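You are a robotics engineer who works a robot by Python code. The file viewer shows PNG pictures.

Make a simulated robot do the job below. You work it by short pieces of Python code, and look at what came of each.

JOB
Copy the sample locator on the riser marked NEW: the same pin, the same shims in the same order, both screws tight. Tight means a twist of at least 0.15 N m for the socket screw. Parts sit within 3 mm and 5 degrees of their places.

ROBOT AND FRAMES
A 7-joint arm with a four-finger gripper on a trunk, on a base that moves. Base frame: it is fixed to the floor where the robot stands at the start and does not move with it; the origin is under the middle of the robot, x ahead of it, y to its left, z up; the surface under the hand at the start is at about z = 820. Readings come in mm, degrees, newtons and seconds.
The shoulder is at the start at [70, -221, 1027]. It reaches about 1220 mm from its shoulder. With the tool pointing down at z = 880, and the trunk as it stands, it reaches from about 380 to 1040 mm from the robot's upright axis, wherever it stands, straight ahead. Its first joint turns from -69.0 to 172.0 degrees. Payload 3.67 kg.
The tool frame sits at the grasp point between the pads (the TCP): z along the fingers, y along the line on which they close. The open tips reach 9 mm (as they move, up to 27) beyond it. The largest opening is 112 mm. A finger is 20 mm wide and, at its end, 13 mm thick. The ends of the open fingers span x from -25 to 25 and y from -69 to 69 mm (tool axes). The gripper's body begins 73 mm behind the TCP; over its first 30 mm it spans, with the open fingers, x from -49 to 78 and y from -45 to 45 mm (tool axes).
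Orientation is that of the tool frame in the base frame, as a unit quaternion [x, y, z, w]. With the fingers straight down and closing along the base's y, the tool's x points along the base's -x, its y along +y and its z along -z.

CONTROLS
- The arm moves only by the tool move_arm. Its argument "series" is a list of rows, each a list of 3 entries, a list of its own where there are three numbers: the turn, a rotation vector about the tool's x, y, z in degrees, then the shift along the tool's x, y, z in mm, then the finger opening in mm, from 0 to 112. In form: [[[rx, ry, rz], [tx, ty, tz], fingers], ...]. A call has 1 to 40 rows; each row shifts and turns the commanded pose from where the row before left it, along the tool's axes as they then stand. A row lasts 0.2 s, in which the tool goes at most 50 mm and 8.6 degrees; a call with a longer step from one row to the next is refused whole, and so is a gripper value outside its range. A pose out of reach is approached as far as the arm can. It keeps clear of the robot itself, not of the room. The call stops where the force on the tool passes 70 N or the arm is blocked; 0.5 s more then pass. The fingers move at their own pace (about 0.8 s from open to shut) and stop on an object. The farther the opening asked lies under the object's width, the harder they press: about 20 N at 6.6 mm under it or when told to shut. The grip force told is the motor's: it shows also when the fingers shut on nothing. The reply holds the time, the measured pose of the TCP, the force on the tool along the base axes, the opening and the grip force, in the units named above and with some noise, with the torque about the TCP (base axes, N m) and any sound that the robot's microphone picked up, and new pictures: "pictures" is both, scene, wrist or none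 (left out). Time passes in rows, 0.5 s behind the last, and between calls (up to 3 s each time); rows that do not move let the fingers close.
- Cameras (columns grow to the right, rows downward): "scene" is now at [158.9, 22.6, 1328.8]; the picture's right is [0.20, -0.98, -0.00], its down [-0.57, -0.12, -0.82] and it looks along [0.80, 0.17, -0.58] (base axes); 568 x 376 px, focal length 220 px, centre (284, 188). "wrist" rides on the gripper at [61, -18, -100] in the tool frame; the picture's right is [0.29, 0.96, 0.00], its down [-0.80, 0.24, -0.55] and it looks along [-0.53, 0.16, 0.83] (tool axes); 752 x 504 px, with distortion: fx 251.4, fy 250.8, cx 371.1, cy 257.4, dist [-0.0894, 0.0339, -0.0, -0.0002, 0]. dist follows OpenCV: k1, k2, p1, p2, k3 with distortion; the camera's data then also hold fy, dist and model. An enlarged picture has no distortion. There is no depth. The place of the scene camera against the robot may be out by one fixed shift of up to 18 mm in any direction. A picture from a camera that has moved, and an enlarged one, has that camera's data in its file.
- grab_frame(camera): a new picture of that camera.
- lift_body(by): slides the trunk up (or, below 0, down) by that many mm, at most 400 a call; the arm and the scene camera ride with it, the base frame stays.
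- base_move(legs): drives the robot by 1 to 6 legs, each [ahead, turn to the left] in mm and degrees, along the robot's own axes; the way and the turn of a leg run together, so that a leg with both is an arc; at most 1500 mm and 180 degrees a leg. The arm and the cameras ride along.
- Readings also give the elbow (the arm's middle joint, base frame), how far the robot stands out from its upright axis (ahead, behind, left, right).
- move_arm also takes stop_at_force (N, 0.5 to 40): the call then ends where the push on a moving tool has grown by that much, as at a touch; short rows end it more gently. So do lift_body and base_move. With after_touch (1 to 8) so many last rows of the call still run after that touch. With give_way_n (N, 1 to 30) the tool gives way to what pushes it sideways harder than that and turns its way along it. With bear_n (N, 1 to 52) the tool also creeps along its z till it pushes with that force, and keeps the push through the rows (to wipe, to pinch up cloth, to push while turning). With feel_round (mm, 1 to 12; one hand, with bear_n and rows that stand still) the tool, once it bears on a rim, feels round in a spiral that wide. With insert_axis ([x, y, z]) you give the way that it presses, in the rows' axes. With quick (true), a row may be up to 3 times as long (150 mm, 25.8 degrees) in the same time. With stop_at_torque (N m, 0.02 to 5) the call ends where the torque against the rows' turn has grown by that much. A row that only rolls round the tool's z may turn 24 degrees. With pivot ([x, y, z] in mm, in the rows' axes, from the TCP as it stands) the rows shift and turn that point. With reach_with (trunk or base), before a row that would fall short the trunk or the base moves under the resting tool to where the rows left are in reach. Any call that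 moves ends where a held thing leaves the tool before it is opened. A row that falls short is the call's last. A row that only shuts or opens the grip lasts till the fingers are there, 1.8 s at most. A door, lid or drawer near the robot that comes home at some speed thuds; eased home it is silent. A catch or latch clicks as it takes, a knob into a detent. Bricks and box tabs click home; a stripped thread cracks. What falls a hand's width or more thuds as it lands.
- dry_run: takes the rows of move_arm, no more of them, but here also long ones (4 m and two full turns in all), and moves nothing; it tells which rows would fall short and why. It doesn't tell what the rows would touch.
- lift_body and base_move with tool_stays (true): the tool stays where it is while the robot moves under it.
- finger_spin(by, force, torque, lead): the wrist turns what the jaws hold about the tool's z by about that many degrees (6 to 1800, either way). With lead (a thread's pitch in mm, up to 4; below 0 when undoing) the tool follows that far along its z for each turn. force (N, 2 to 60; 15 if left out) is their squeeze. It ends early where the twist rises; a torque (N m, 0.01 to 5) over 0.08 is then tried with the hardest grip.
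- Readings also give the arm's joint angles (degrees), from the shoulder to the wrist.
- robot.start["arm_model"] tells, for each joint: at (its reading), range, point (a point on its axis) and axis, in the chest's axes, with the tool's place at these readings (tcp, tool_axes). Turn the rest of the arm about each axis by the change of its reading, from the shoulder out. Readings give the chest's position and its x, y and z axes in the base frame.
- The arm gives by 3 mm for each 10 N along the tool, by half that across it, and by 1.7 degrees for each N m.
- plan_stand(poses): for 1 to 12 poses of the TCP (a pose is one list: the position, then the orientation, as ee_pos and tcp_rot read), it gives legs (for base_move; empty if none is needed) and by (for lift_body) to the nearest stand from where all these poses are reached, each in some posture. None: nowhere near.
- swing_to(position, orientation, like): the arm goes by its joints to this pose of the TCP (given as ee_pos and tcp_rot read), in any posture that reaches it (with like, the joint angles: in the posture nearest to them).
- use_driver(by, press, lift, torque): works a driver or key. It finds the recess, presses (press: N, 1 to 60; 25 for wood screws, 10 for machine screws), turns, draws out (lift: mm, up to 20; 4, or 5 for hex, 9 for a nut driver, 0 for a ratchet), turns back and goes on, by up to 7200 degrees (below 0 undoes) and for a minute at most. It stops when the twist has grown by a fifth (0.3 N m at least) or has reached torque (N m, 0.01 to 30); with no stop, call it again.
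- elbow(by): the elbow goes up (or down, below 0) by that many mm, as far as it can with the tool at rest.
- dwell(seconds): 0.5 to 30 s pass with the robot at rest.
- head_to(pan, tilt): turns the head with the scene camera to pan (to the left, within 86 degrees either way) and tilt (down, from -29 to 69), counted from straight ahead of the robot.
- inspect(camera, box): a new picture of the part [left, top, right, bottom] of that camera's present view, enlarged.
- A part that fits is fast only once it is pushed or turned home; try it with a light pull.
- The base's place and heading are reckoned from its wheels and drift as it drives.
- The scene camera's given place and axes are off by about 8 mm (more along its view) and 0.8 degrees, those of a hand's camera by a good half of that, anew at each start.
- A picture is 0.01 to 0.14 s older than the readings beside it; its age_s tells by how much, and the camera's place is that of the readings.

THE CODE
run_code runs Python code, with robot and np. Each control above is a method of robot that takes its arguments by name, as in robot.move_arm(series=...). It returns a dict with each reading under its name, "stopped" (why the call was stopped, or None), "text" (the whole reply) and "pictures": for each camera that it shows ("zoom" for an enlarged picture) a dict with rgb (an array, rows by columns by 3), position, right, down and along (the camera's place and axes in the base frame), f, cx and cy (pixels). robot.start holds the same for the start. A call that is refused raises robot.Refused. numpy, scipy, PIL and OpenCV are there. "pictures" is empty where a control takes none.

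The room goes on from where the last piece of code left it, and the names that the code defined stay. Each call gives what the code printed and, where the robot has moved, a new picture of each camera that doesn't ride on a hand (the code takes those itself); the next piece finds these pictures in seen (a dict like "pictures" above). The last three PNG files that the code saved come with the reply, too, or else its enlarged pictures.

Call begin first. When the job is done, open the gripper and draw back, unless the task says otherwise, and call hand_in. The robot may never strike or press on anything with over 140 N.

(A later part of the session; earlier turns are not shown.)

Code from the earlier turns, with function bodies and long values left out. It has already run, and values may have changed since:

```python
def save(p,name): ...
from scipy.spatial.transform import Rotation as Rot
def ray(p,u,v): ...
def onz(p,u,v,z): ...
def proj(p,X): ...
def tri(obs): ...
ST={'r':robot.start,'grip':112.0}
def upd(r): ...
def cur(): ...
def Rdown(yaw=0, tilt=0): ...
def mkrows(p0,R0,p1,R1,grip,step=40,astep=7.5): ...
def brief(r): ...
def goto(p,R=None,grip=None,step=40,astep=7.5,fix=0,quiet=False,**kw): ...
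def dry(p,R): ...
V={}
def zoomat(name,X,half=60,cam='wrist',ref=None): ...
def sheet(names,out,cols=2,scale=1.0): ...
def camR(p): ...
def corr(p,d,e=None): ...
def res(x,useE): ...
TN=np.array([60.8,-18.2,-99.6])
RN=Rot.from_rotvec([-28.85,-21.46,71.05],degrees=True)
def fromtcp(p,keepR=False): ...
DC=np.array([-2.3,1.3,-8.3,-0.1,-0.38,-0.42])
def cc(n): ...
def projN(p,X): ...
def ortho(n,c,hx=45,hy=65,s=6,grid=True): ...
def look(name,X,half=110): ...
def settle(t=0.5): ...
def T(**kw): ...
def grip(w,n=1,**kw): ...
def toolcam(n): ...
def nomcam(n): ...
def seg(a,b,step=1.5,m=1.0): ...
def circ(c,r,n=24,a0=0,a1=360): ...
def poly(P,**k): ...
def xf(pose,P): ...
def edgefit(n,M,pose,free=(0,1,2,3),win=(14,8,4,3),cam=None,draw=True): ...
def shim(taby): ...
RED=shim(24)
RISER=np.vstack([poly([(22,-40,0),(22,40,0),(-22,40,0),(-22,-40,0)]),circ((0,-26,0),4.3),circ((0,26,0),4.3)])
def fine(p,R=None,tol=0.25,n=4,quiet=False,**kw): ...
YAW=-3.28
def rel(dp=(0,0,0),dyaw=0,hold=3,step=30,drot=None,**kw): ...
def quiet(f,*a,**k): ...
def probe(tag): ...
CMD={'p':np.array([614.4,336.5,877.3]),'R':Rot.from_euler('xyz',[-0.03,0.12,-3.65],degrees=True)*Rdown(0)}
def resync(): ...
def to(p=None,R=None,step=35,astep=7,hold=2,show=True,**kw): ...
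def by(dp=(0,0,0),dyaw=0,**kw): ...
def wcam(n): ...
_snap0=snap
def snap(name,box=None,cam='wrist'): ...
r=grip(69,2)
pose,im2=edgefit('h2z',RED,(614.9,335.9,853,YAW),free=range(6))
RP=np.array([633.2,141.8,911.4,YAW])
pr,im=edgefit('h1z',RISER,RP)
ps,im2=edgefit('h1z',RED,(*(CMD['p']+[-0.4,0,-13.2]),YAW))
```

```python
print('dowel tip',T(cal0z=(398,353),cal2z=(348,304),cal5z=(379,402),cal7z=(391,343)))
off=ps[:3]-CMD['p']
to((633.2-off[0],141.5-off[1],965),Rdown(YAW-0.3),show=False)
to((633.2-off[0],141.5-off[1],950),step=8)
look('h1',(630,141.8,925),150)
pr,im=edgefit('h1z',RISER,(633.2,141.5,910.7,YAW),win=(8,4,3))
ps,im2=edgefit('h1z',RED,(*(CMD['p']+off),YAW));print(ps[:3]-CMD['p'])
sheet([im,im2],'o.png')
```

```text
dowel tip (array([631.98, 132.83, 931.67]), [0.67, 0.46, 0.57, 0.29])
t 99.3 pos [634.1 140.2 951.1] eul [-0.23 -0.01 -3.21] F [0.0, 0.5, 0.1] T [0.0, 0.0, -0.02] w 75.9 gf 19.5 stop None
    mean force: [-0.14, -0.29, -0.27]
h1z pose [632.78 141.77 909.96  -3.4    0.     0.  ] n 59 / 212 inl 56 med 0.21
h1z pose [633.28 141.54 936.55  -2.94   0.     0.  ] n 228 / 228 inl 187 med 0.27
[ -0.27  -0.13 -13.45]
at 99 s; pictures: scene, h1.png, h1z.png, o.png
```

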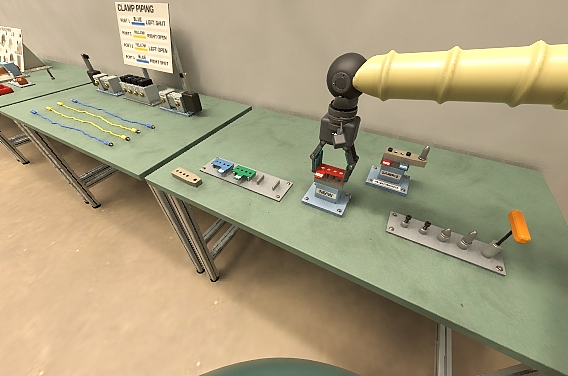

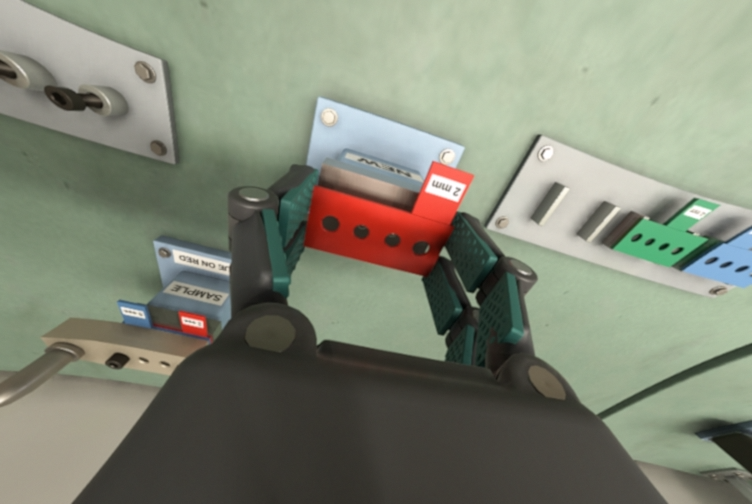

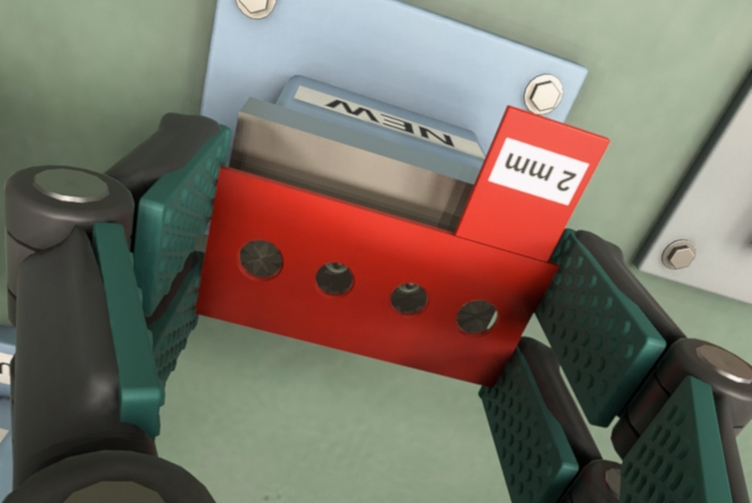

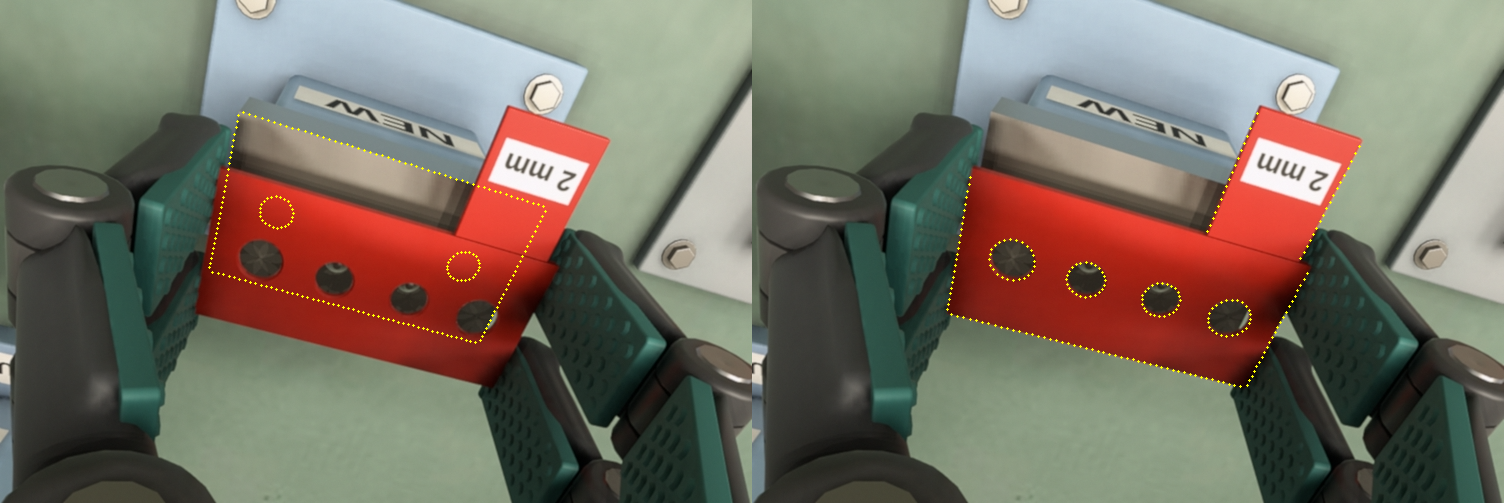

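```python
by((0,0,-8),step=2,stop_at_force=4)
look('h1',(630,141.8,925),150)
r=by((0,0,-7.5),step=1.5,stop_at_force=4)
look('h2',(630,141.8,920),150)
ps,im2=edgefit('h2z',RED,(*(CMD['p']+off),YAW),free=range(6));print(ps[:3]-CMD['p'])
sheet(['h1z','h2z'],'o.png')
```

```text
t 100.7 pos [634.8 141.9 943.1] eul [-0.11 -0.12 -3.21] F [-0.2, -0.5, -0.4] T [-0.02, -0.02, 0.02] w 75.9 gf 19.4 stop None
    mean force: [0.04, -0.23, -0.16]
t 102.2 pos [634.1 141.6 937.7] eul [-0.11 -0.   -3.21] F [-1.1, 1.5, -0.3] T [0.0, -0.02, -0.02] w 75.9 gf 19.2 stop stopped in row 5: the force on the tool changed by as much as was asked; the commanded pose now lies on the row's line, as far along as the tool got
h2z pose [633.73 141.43 924.33  -2.85   0.19  -0.46] n 228 / 228 inl 185 med 0.48
[ -0.37  -0.17 -13.37]
at 102 s; pictures: scene, h2.png, h2z.png, o.png
```

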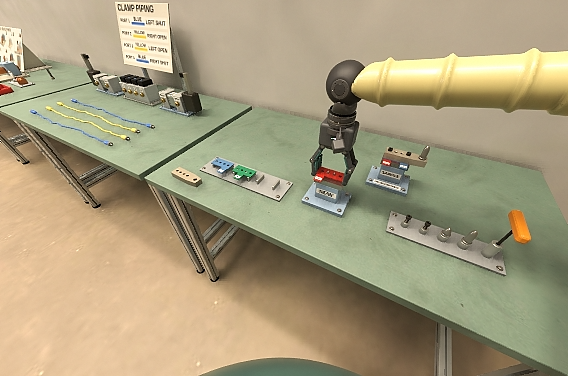

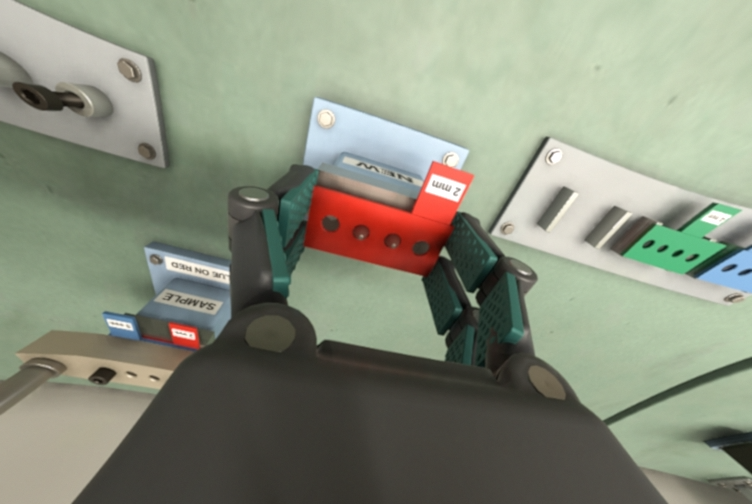

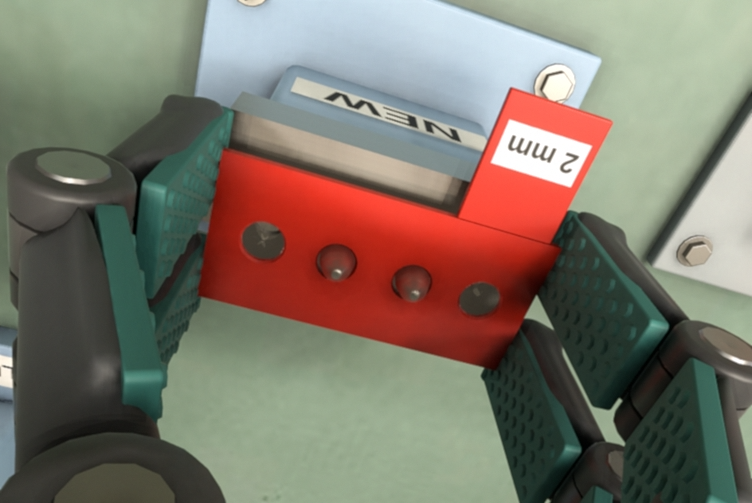

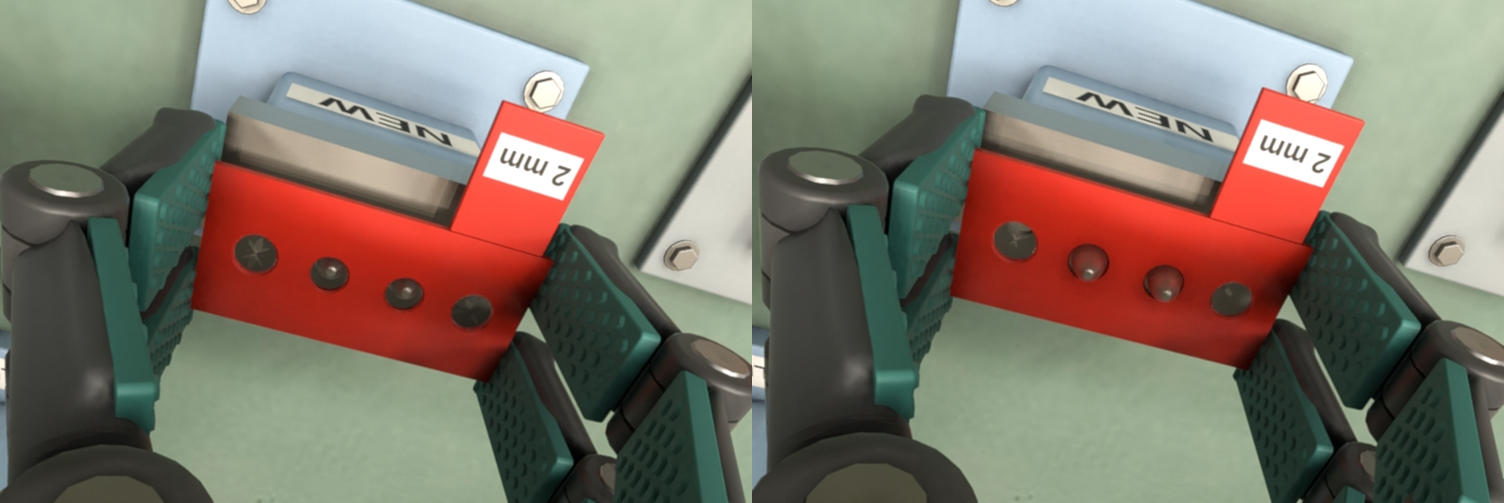

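```python
def force(t=1.0):
    r=upd(robot.dwell(seconds=t));print('mean F',r.get('mean force'),'T',r['ft_torque'],'pos',r['ee_pos']);return np.array(r.get('mean force',r['ft_force']))
force()
by((-0.4,0.3,0))
r=by((0,0,-5),step=1,stop_at_force=5)
force()
look('h2',(630,141.8,920),100)
ps,im2=edgefit('h2z',RED,(*(CMD['p']+off),YAW),free=range(6));print(ps[:3]-CMD['p'])
```

```text
mean F [-4.26, 1.63, -1.44] T [0.05, 0.03, -0.06] pos [634.1, 141.6, 938.0]
t 103.9 pos [634.4 142.4 938.6] eul [-0.23  0.11 -3.21] F [-3.6, 0.4, -2.8] T [0.04, 0.07, -0.04] w 75.9 gf 19.9 stop None
    mean force: [-3.68, 0.27, -1.14]
t 105.5 pos [633.8 141.5 933.6] eul [-0.11 -0.   -3.21] F [-1.4, 0.9, -0.2] T [0.01, 0.04, -0.01] w 75.9 gf 20.0 stop None
    mean force: [-1.17, 0.61, 0.19]
mean F [-0.79, 0.98, 0.28] T [-0.02, -0.01, -0.01] pos [633.8, 141.5, 933.6]
h2z pose [633.22 141.74 919.5   -3.06  -0.22  -0.74] n 218 / 228 inl 158 med 0.41
[ -0.48  -0.16 -13.2 ]
at 107 s; pictures: scene, h2.png, h2z.png
```

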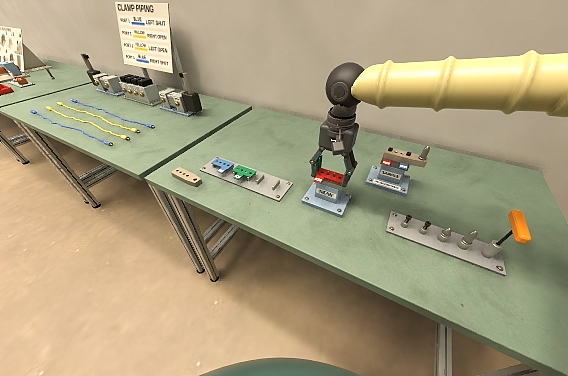

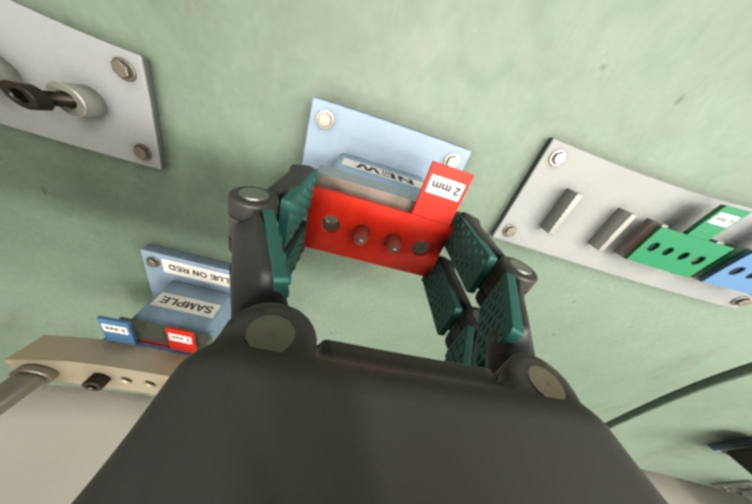

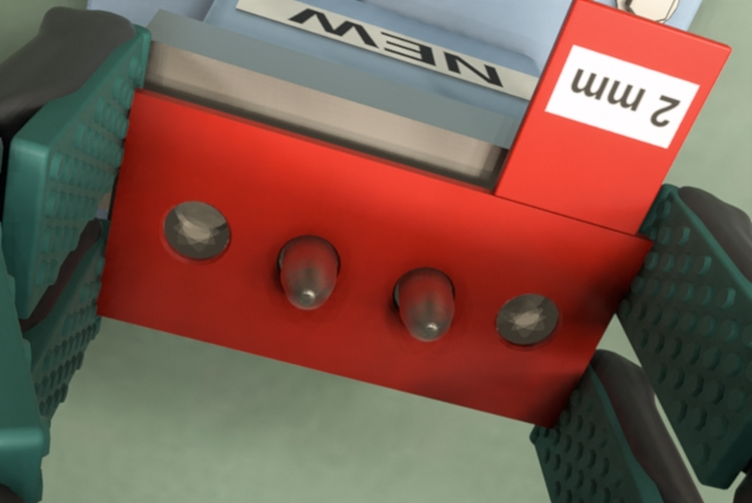

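```python
r=by((-0.2,0.1,-5),step=0.8,stop_at_force=3)
force()
print(CMD['p'])
```

```text
t 108.1 pos [634.  141.4 932. ] eul [-0.11 -0.   -3.21] F [-0.8, 1.3, 0.6] T [0.04, 0.06, 0.0] w 75.9 gf 19.3 stop stopped in row 5: the force on the tool changed by as much as was asked; the commanded pose now lies on the row's line, as far along as the tool got
mean F [-1.05, 0.62, 0.67] T [0.05, 0.0, -0.03] pos [634.0, 141.4, 932.0]
[634.  141.4 932. ]
at 109 s; pictures: scene
```

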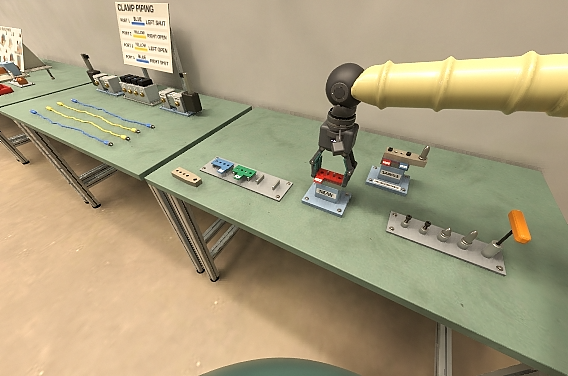

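```python
r=grip(84,3);brief(r);print(r['text'][-300:])
by((0,0,35),step=12)
look('h2',(630,141.8,912),120)
ps,im2=edgefit('h2z',RED,(633.2,141.6,913,YAW),free=range(6))
robot.head_to(pan=14,tilt=42)
zoomat('hz',(625,141,910),48,cam='scene')
sheet([im2,'hz'],'o.png')
```

```text
t 110.0 pos [634.3 141.2 931.9] eul [-0.11 -0.   -3.21] F [0.1, 0.0, 0.1] T [0.02, -0.03, -0.02] w 84.3 gf 0.1 stop None
he tool's z of: [130.0, -260.0]
trunk travel left (down, up): [-475.0, 365.0]
robot x, y, heading: [1.9, -2.9, 0.1]
stands out: [684.0, 280.0, 300.0, 399.0]
chest position: [-0.5, -0.2, 1026.2]
chest axes: [[1.0, 0.0, -0.0002], [0.0, 1.0, 0.0002], [0.0002, -0.0002, 1.0]]
head pan, tilt: [25.0, 42.0]
t 111.2 pos [634.5 140.8 967.4] eul [ 0.    0.   -3.32] F [0.1, 0.2, -0.7] T [0.05, 0.03, -0.02] w 84.3 gf 0.1 stop None
    mean force: [-0.13, -0.03, 0.46]
h2z pose [633.16 142.06 912.9   -3.3    0.04  -0.58] n 215 / 228 inl 187 med 0.45
at 112 s; pictures: scene, h2z.png, hz.png, o.png
```

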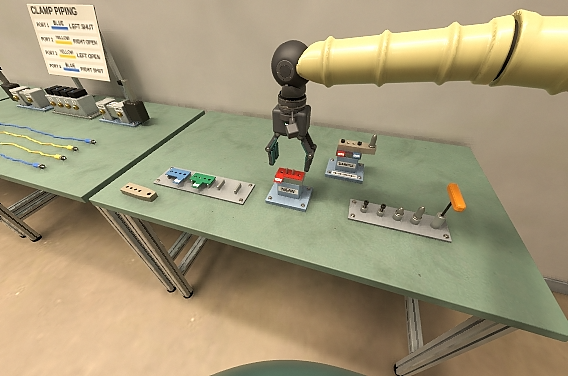

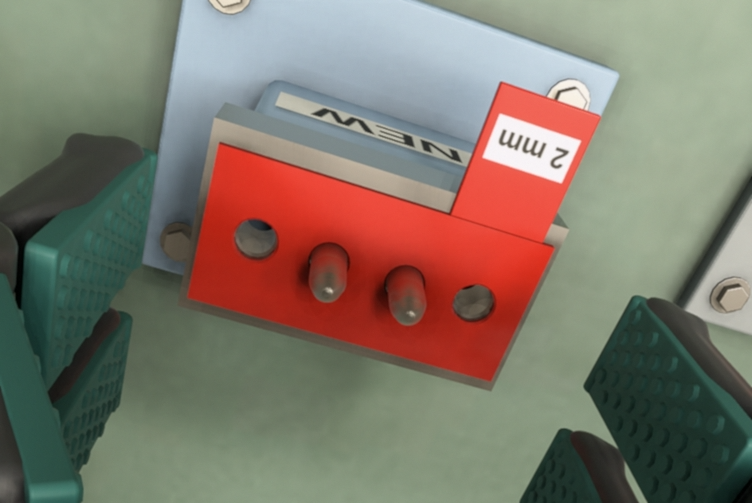

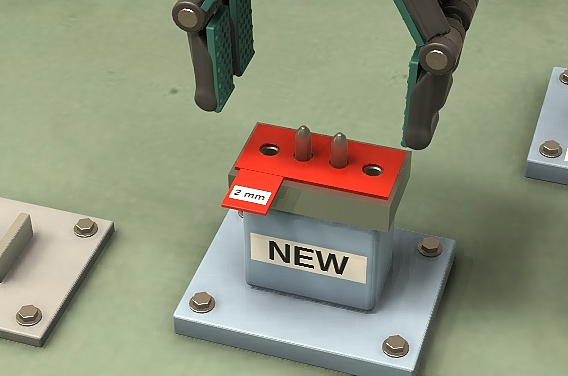

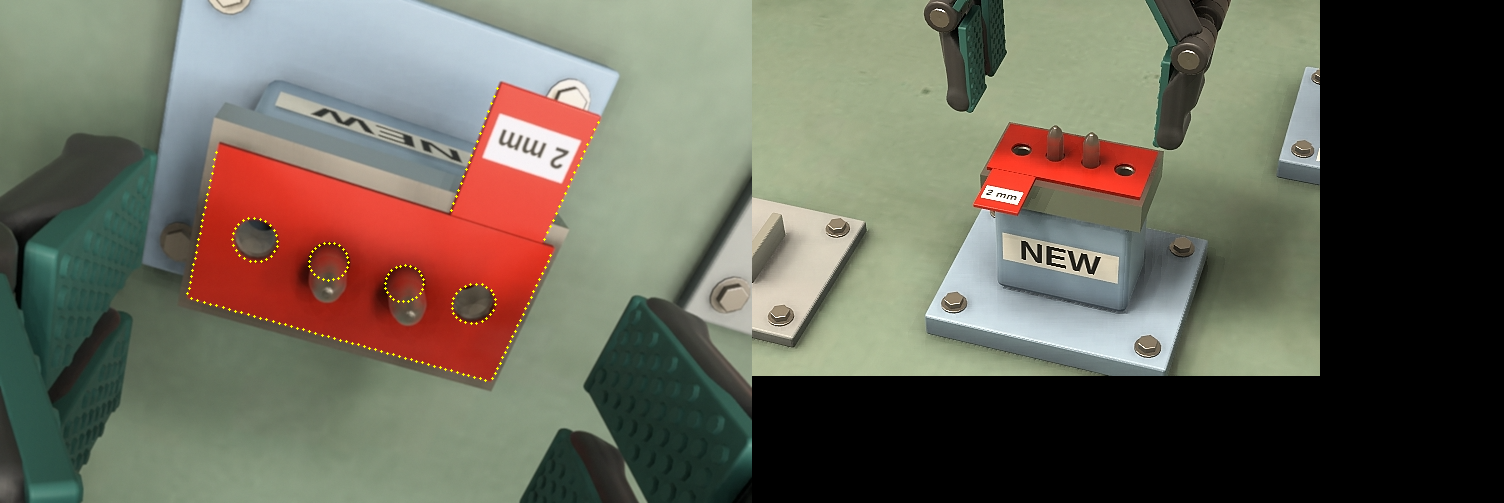

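```python
BLUE=shim(-24)
print(dry((625.8,525,861),Rdown(YAW)))
grip(83,1)
to((628,300,975),Rdown(YAW),show=False)
to((625.8,525,950),show=False)
print(dry((625.8,525,858),Rdown(YAW)))
to((625.8,525,885),step=20)
print(ST['r']['joint angles'])
look('h1',(620,525,848),150)
pose,im=edgefit('h1z',BLUE,(625.8,525,848,YAW));print(pose[:3]-CMD['p']);sheet([im,'h1'],'o.png')
```

```text
would fall short: row 4 (row 4: joint 2 at its end (1 is at the shoulder); short by 37.0 mm and 0.0 degrees; no clear posture reaches the last pose from here; it does with the tool turned by [15.0, -1.0, 0.0] degrees about the base axes; with reach_with the robot looks for a place from which the rows are in reach)
!! reading off cmd by [  1.1 -38.3   3.7]
would fall short: row 1, 2 (row 1: joint 2 at its end (1 is at the shoulder); short by 44.0 mm and 0.0 degrees; no clear posture reaches the last pose from here; it does with the tool turned by [15.0, -1.0, 0.0] degrees about the base axes; with reach_with the robot looks for a place from which the rows are in reach)
!! reading off cmd by [  2.2 -38.2   6.2]
t 118.3 pos [628.  486.8 891.2] eul [-0.11 -0.12 -3.67] F [-0.1, 0.5, -0.3] T [0.01, 0.01, 0.03] w 82.4 gf 0.1 stop None
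    mean force: [0.01, -0.11, 0.14]
[103.3, -23.4, 83.9, 59.2, -73.8, -86.7, 85.2]
h1z pose [633.72 526.75 830.34  -9.94   0.     0.  ] n 51 / 228 inl 25 med 1.24
[  7.92   1.75 -54.66]
at 118 s; pictures: scene, h1.png, h1z.png, o.png
```

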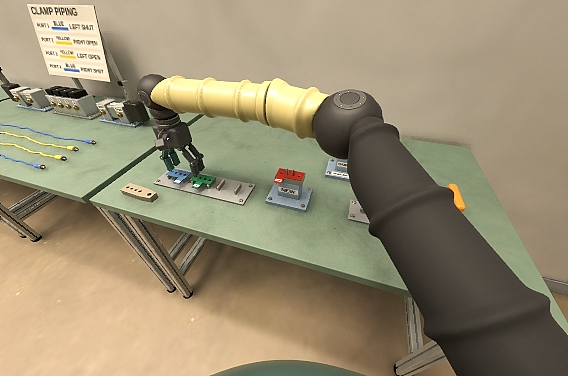

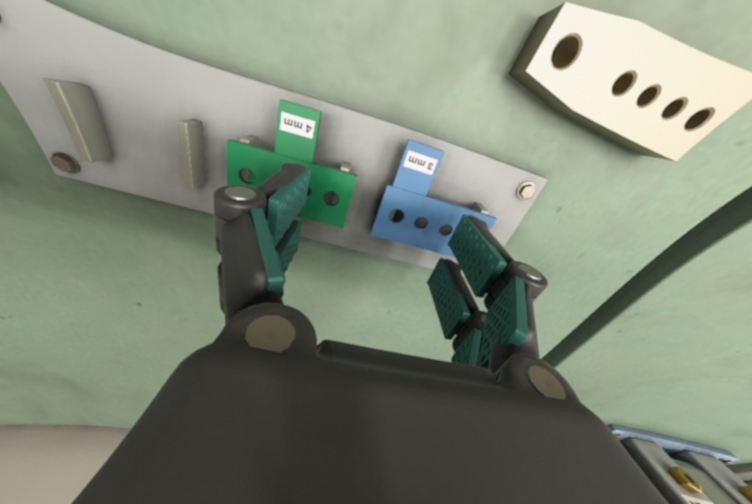

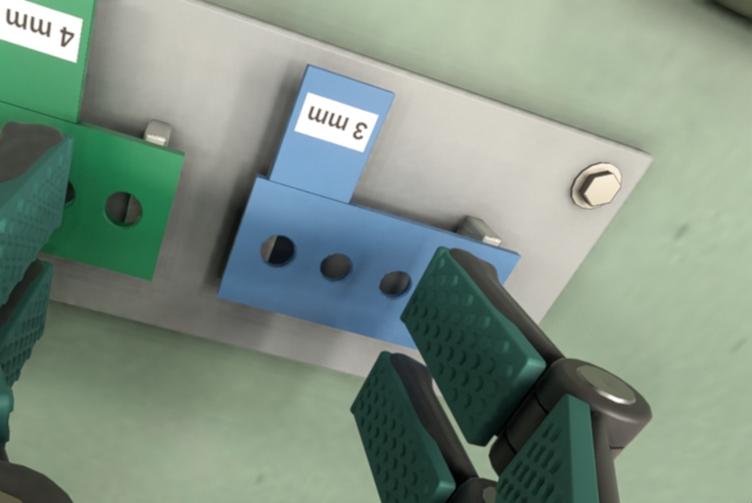

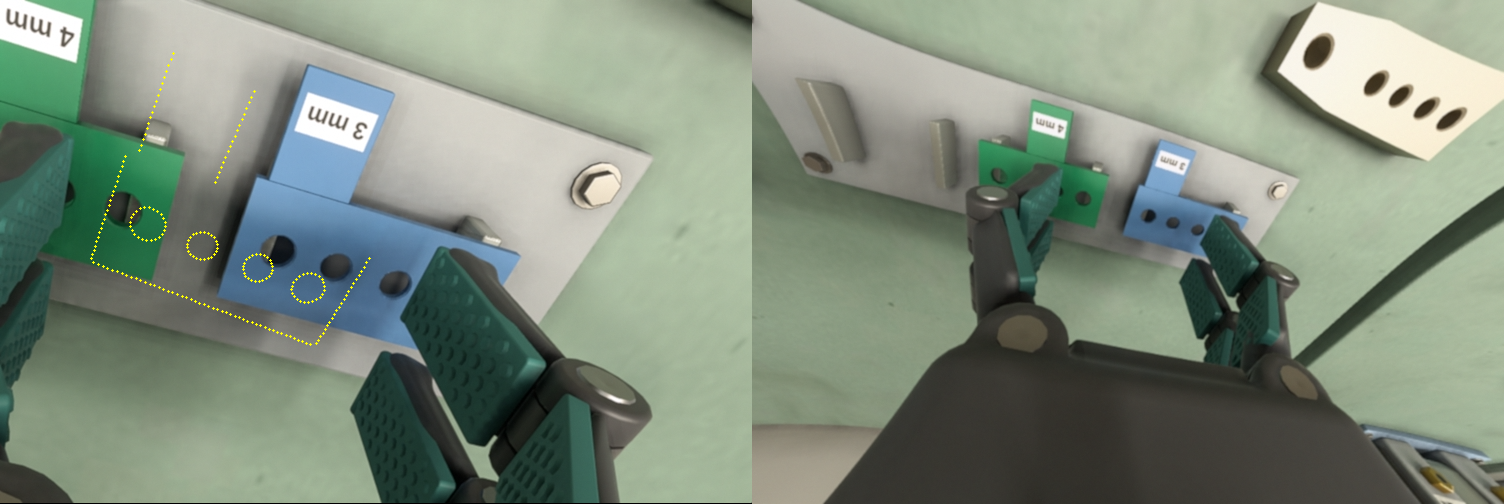

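```python
resync()
to((620,400,1000),Rdown(0))
def P7(p,R): return [float(x) for x in p]+[float(x) for x in R.as_quat()]
for ps_ in ([P7((626,525,858),Rdown(YAW)),P7((633,141,960),Rdown(YAW))],
            [P7((626,525,858),Rdown(YAW)),P7((530,620,850),Rdown(90)),P7((530,620,850),Rdown(-90)),P7((633,141,960),Rdown(90)),P7((633,141,960),Rdown(-90))],
            [P7((626,525,858),Rdown(YAW)),P7((530,620,850),Rdown(90)),P7((633,141,960),Rdown(90)),P7((606,-265,950),Rdown(0)),P7((633,141,1100),Rdown(0))]):
    print(robot.plan_stand(poses=ps_)['text'])
robot.head_to(pan=10,tilt=62)
```

```text
t 119.9 pos [619.1 397.8 998.8] eul [0.23 0.11 0.  ] F [-0.2, 0.7, 0.4] T [0.0, -0.01, -0.03] w 82.4 gf 0.0 stop None
    mean force: [0.23, -0.6, 0.34]
legs: [[0.0, 63.4], [167.7, 0.0], [0.0, -63.4]]
by: 0.0
legs: [[0.0, 63.4], [167.7, 0.0], [0.0, -63.4]]
by: 0.0
legs: [[0.0, 63.4], [167.7, 0.0], [0.0, -63.4]]
by: 0.0
at 121 s; pictures: scene
```

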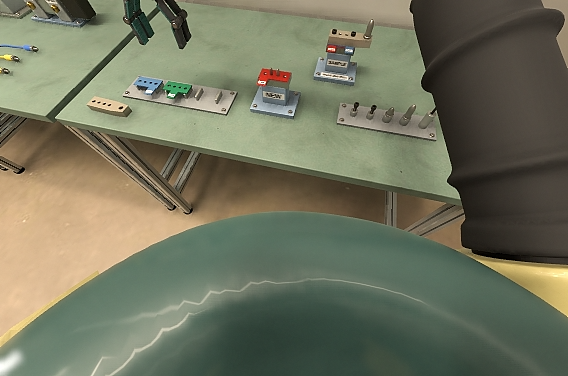

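```python
to((700,130,1060),Rdown(-20))
r=upd(robot.base_move(legs=[[0,24]]));print(r['text'])
settle(1);resync()
robot.head_to(pan=0,tilt=40)
for p,y in [((626,525,858),YAW),((530,620,850),90),((530,620,850),-90),((633,141,960),90),((633,141,960),-90),((633,141,960),0),((606,-265,950),0),((633,141,1100),0)]:
    print(p,y,dry(p,Rdown(y))[:150])
```

```text
t 123.5 pos [ 701.1  128.5 1059.1] eul [  0.02  -0.11 -19.92] F [0.5, -0.3, 0.4] T [0.01, 0.0, 0.02] w 82.4 gf 0.1 stop None
    mean force: [-0.11, -0.39, 0.05]
t: 125.4
ee_pos: [583.6, 407.4, 1057.5]
tcp_rot: [-0.042, 0.999, 0.001, -0.001]
ft_force: [0.1, -0.1, -0.1]
ft_torque: [-0.01, -0.03, -0.01]
width: 82.4
gripper_force: 0.1
joint angles: [112.9, 15.3, 88.8, 89.2, -67.9, -94.9, 94.3]
elbow: [626.8, -67.2, 1221.6]
trunk travel left (down, up): [-474.0, 366.0]
robot x, y, heading: [0.4, -2.2, 24.6]
stands out: [753.0, 280.0, 300.0, 396.0]
chest position: [0.3, 0.9, 1026.8]
chest axes: [[0.9101, 0.4143, -0.0003], [-0.4143, 0.9101, -0.0001], [0.0002, 0.0003, 1.0]]
head pan, tilt: [10.1, 62.0]
(626, 525, 858) -3.28 every row is in reach
(530, 620, 850) 90 every row is in reach
(530, 620, 850) -90 every row is in reach
(633, 141, 960) 90 every row is in reach
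(633, 141, 960) -90 every row is in reach
(633, 141, 960) 0 every row is in reach
(606, -265, 950) 0 every row is in reach
(633, 141, 1100) 0 every row is in reach
at 128 s; pictures: scene
```

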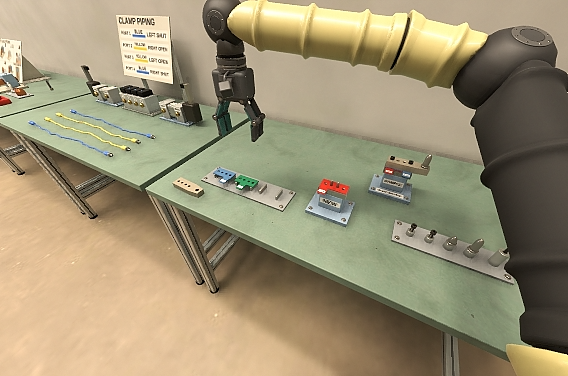

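```python
to((625.8,525,1000),Rdown(YAW),show=False)
to((625.8,525,920),step=20)
look('h1',(620,525,848),150)
pose,im=edgefit('h1z',BLUE,(625.8,525,848,YAW),win=(35,20,10,5,3));print(pose[:3]-CMD['p']);sheet([im,'h1'],'o.png')
```

```text
t 131.4 pos [625.6 526.1 921.5] eul [-0.34 -0.12 -2.86] F [0.1, 0.3, 0.6] T [0.01, -0.02, 0.0] w 82.4 gf 0.0 stop None
    mean force: [-0.02, -0.13, 0.0]
h1z pose [622.35 529.75 847.03  -2.68   0.     0.  ] n 228 / 228 inl 218 med 0.26
[ -3.45   4.75 -72.97]
at 131 s; pictures: scene, h1.png, h1z.png, o.png
```

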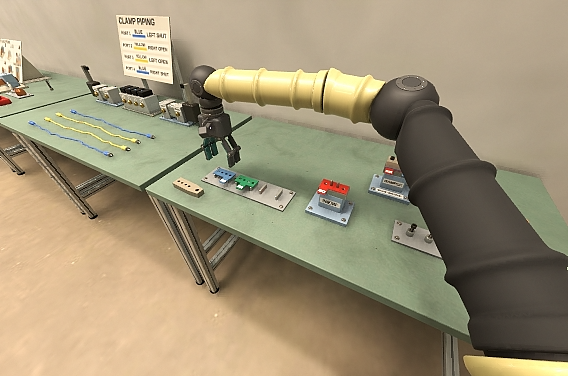

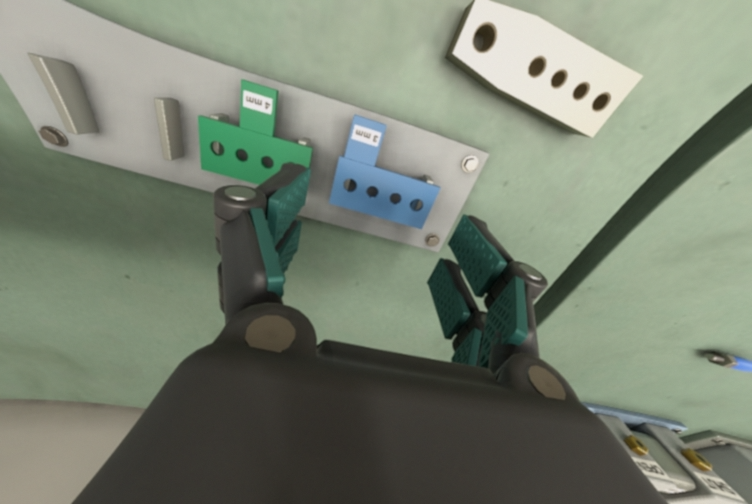

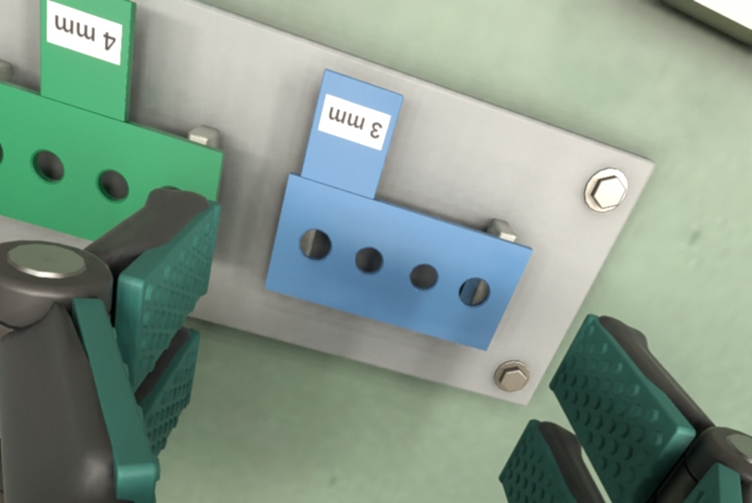

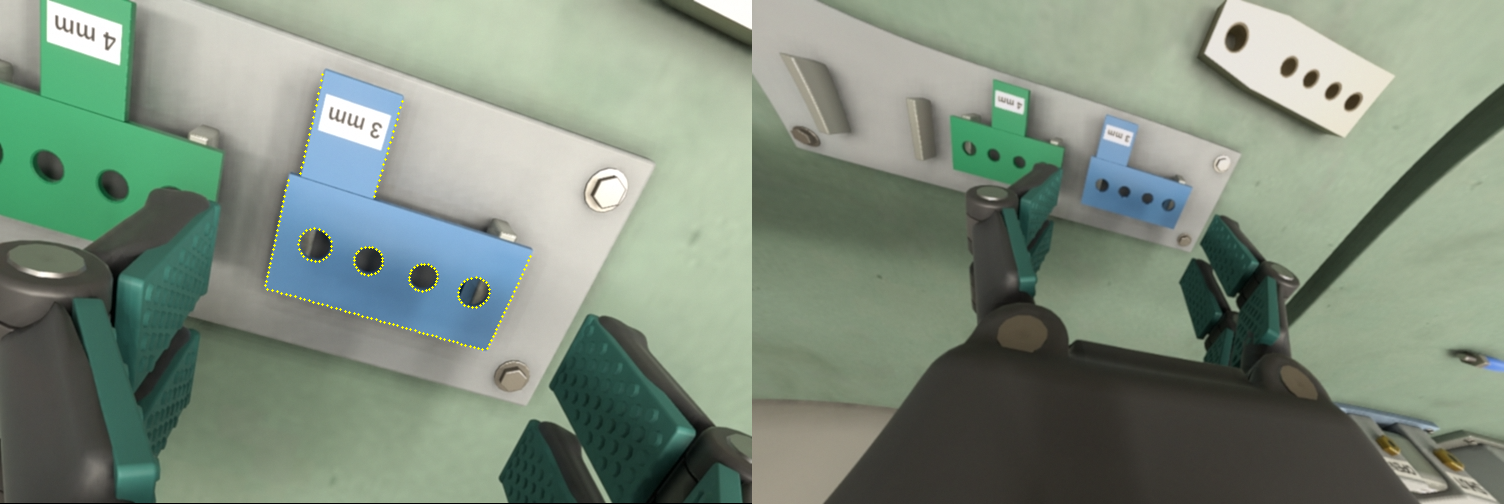

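```python
def toolR(n=None):
    p=V[n] if n else robot.grab_frame(camera='wrist')['pictures']['wrist'];return camR(p)*RN.inv()
def eul(R): return (R*Rdown(0).inv()).as_euler('xyz',degrees=True)
def syncR(): CMD['R']=toolR()
YAW=-2.72
syncR();print(eul(CMD['R']))
to((622.35,529.75,878),Rdown(YAW),step=15)
look('h1',(618,530,848),150);print(eul(toolR('h1')))
pose,im=edgefit('h1z',BLUE,(622.35,529.75,847.5,YAW));print(pose[:3]-CMD['p'])
assert np.linalg.norm(pose[:2]-CMD['p'][:2])<1.5
to((pose[0],pose[1],870),step=4,show=False)
to((pose[0],pose[1],pose[2]+12.8),step=3,stop_at_force=4)
look('h2',(618,530,848),150)
pose,im2=edgefit('h2z',BLUE,pose);print(pose[:3]-CMD['p'])
sheet([im,im2],'o.png')
```

```text
[-0.15 -0.24 -2.84]
t 132.6 pos [621.6 528.3 879.6] eul [ 0.23  0.12 -2.86] F [-0.9, -0.3, 1.1] T [0.02, -0.01, 0.01] w 82.4 gf 0.0 stop None
    mean force: [-0.24, -0.25, -0.08]
[ 0.32  0.15 -2.84]
h1z pose [623.58 532.17 847.15  -2.8    0.     0.  ] n 227 / 228 inl 197 med 0.27
[  1.23   2.42 -30.85]
Traceback (most recent call last):
  File "code32", line 11, in <module>
    assert np.linalg.norm(pose[:2]-CMD['p'][:2])<1.5
           ^^^^^^^^^^^^^^^^^^^^^^^^^^^^^^^^^^^^^^^^^
AssertionError
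at 133 s; pictures: scene, h1.png, h1z.png
```

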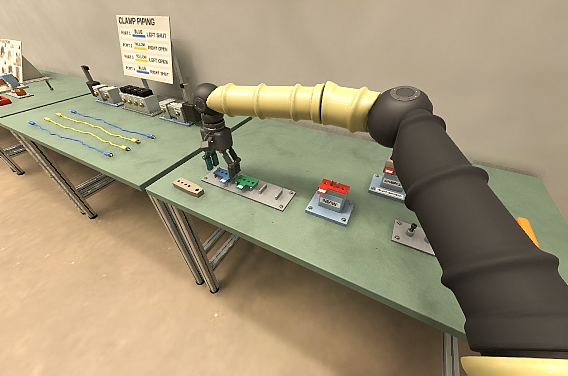

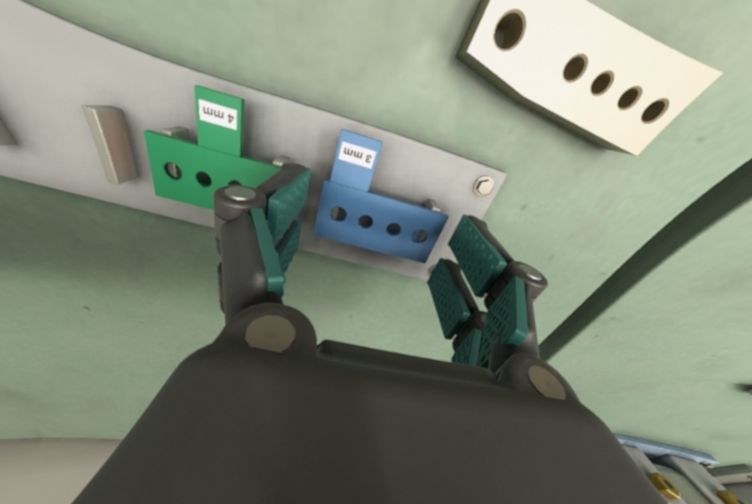

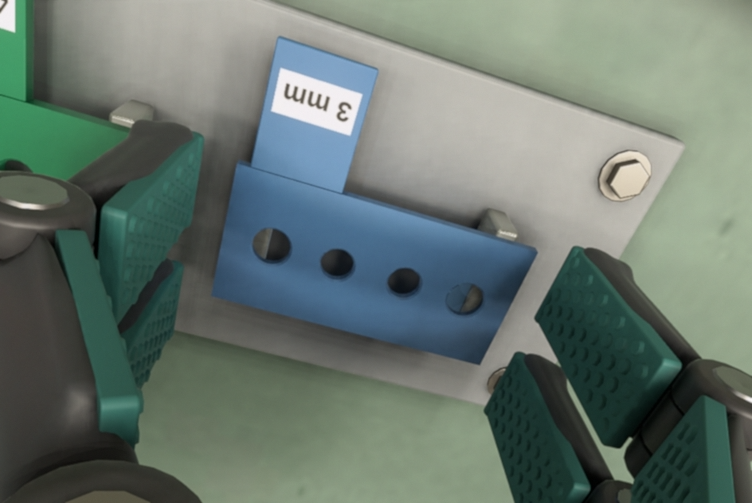

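```python
def servo(M,pose,off=(0,0),tol=0.4,n=4,half=150,name='h1'):
    for i in range(n):
        look(name,pose[:3]+np.array([-4,0,0]),half)
        pose,im=edgefit(name+'z',M,pose[:4])
        e=pose[:2]+np.array(off)-CMD['p'][:2]
        if np.linalg.norm(e)<tol: break
        assert np.linalg.norm(e)<8
        by((e[0],e[1],0),show=False)
    print('  resid',e,'rel z',pose[2]-CMD['p'][2],'eul',eul(toolR(name)))
    return pose,im
pose,im=servo(BLUE,pose)
to((*CMD['p'][:2],pose[2]+23),step=4,show=False)
pose,im=servo(BLUE,pose)
to((*CMD['p'][:2],pose[2]+12.8),step=3,stop_at_force=4)
pose,im2=servo(BLUE,pose,n=2)
sheet([im,im2],'o.png')
```

```text
h1z pose [623.58 532.18 847.13  -2.81   0.     0.  ] n 228 / 228 inl 201 med 0.46
h1z pose [623.52 531.79 846.62  -2.76   0.     0.  ] n 228 / 228 inl 187 med 0.26
h1z pose [623.44 531.33 846.6   -2.76   0.     0.  ] n 228 / 228 inl 195 med 0.28
h1z pose [624.19 531.3  846.76  -2.67   0.     0.  ] n 228 / 228 inl 199 med 0.45
  resid [ 0.75 -0.03] rel z -31.24180150712357 eul [ 0.23  0.04 -2.79]
h1z pose [623.19 530.75 847.17  -2.81   0.     0.  ] n 228 / 228 inl 184 med 0.48
h1z pose [622.87 530.61 847.22  -2.64   0.     0.  ] n 228 / 228 inl 189 med 0.28
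  resid [-0.31 -0.13] rel z -22.534406113765613 eul [ 0.22  0.18 -2.74]
t 138.5 pos [621.9 531.2 861.9] eul [ 0.23  0.12 -2.86] F [0.8, 0.0, 0.7] T [-0.01, -0.04, 0.01] w 82.4 gf 0.1 stop None
    mean force: [-0.29, 0.34, 0.01]
h1z pose [623.21 531.36 847.52  -2.56   0.     0.  ] n 227 / 228 inl 172 med 0.54
h1z pose [623.74 531.01 847.04  -2.7    0.     0.  ] n 228 / 228 inl 175 med 0.51
  resid [ 0.54 -0.35] rel z -12.98551472067561 eul [ 0.18  0.17 -2.85]
at 140 s; pictures: scene, h1.png, h1z.png, o.png
```

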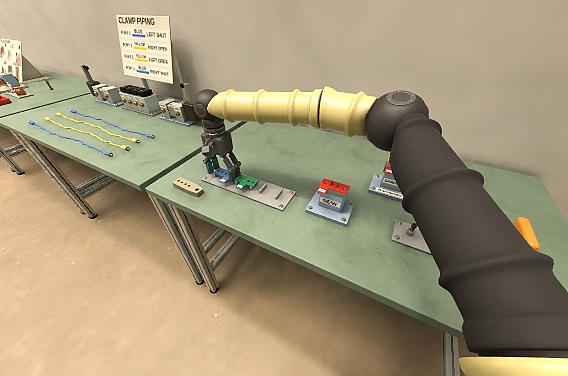

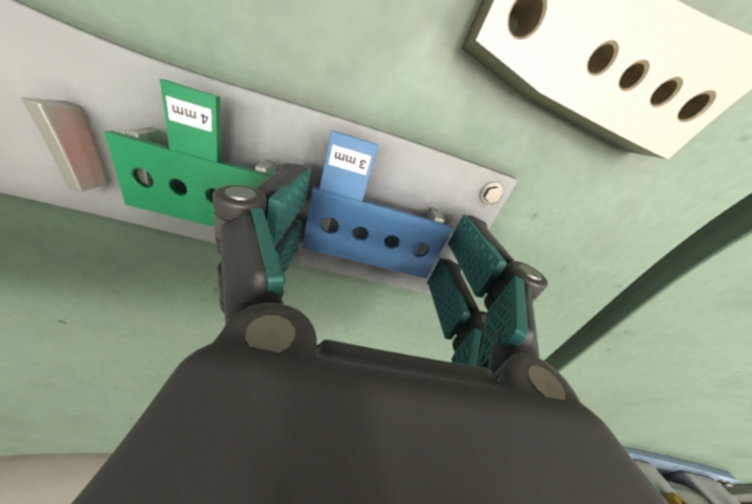

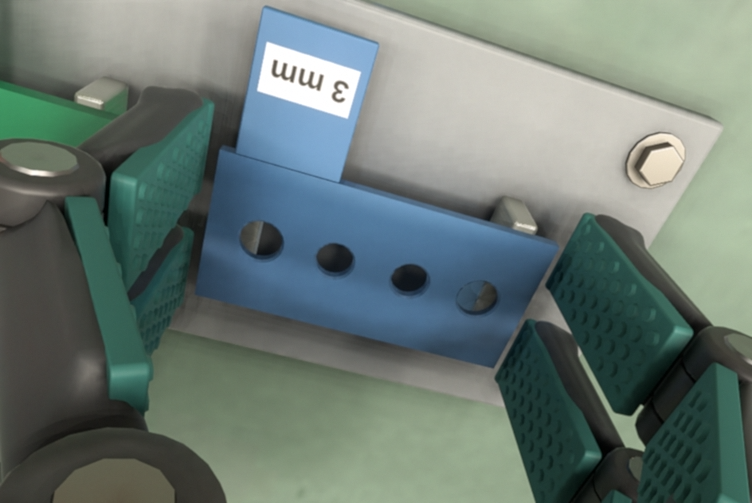

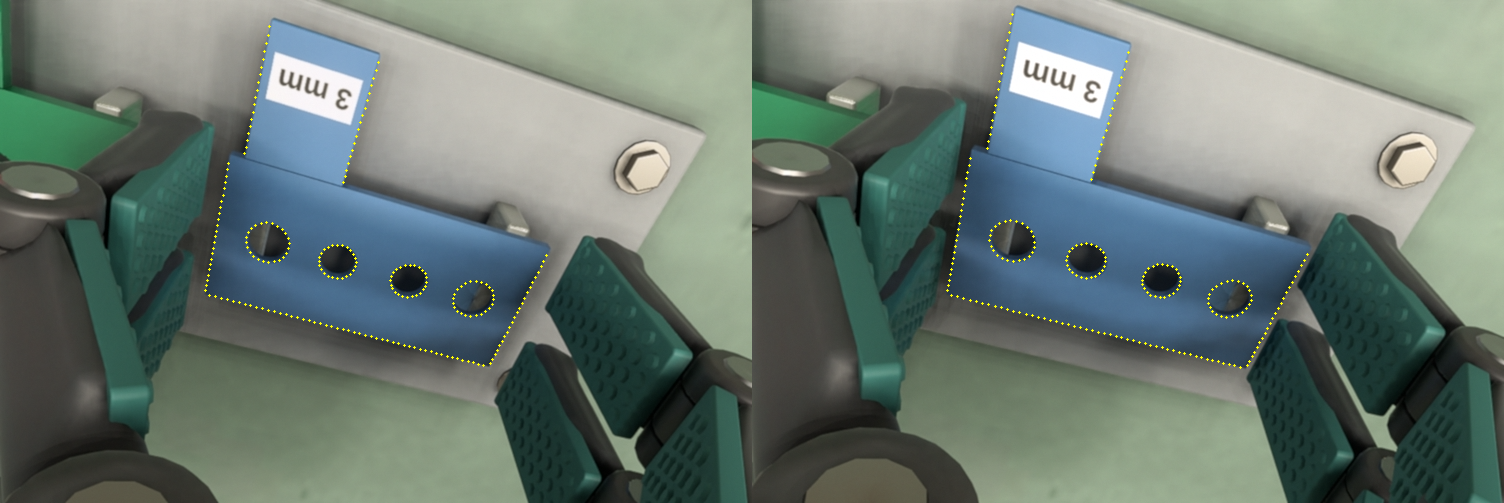

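```python
r=grip(69,1);r=grip(69,2);brief(r)
by((0,0,6),step=2)
look('h2',(620,530,853),150)
ps,im2=edgefit('h2z',BLUE,(*(CMD['p']+[0,0,-13]),YAW),free=range(6));off=ps[:3]-CMD['p'];print(off)
assert abs(off[2]+13)<1.5 and ST['r']['width']>72
by((0,0,110),step=25,show=False)
to((665,147,968),step=25)
look('h1',(640,147,925),170)
pr,im=edgefit('h1z',RED,(632,147.5,912.5,YAW),win=(30,16,8,4,3))
ps,im2=edgefit('h1z',BLUE,(*(CMD['p']+off),YAW));off=ps[:3]-CMD['p'];print(off,eul(toolR('h1')))
sheet([im,im2],'o.png')
```

```text
t 141.5 pos [622.7 530.6 861.7] eul [ 0.22  0.23 -2.86] F [0.7, -1.0, 1.2] T [-0.04, 0.02, -0.01] w 76.0 gf 19.4 stop None
t 142.8 pos [622.6 530.6 868. ] eul [ 0.11  0.23 -2.86] F [0.8, -0.7, -0.6] T [0.03, 0.0, 0.0] w 76.0 gf 20.2 stop None
    mean force: [0.15, 0.04, -0.14]
h2z pose [623.92 530.97 852.97  -2.34  -0.07  -1.13] n 223 / 228 inl 191 med 0.49
[  0.18  -0.04 -13.06]
t 148.0 pos [663.6 146.5 968. ] eul [ 0.11  0.23 -2.86] F [-0.3, -0.2, -0.7] T [0.0, 0.02, 0.0] w 76.0 gf 20.0 stop None
    mean force: [-0.11, -0.59, -0.15]
h1z pose [637.16 146.41 914.78  -2.7    0.     0.  ] n 184 / 228 inl 133 med 0.38
h1z pose [665.23 146.91 955.    -2.2    0.     0.  ] n 225 / 228 inl 179 med 0.32
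[  0.23  -0.09 -13.  ] [ 0.12  0.1  -2.83]
at 148 s; pictures: scene, h1.png, h1z.png, o.png
```

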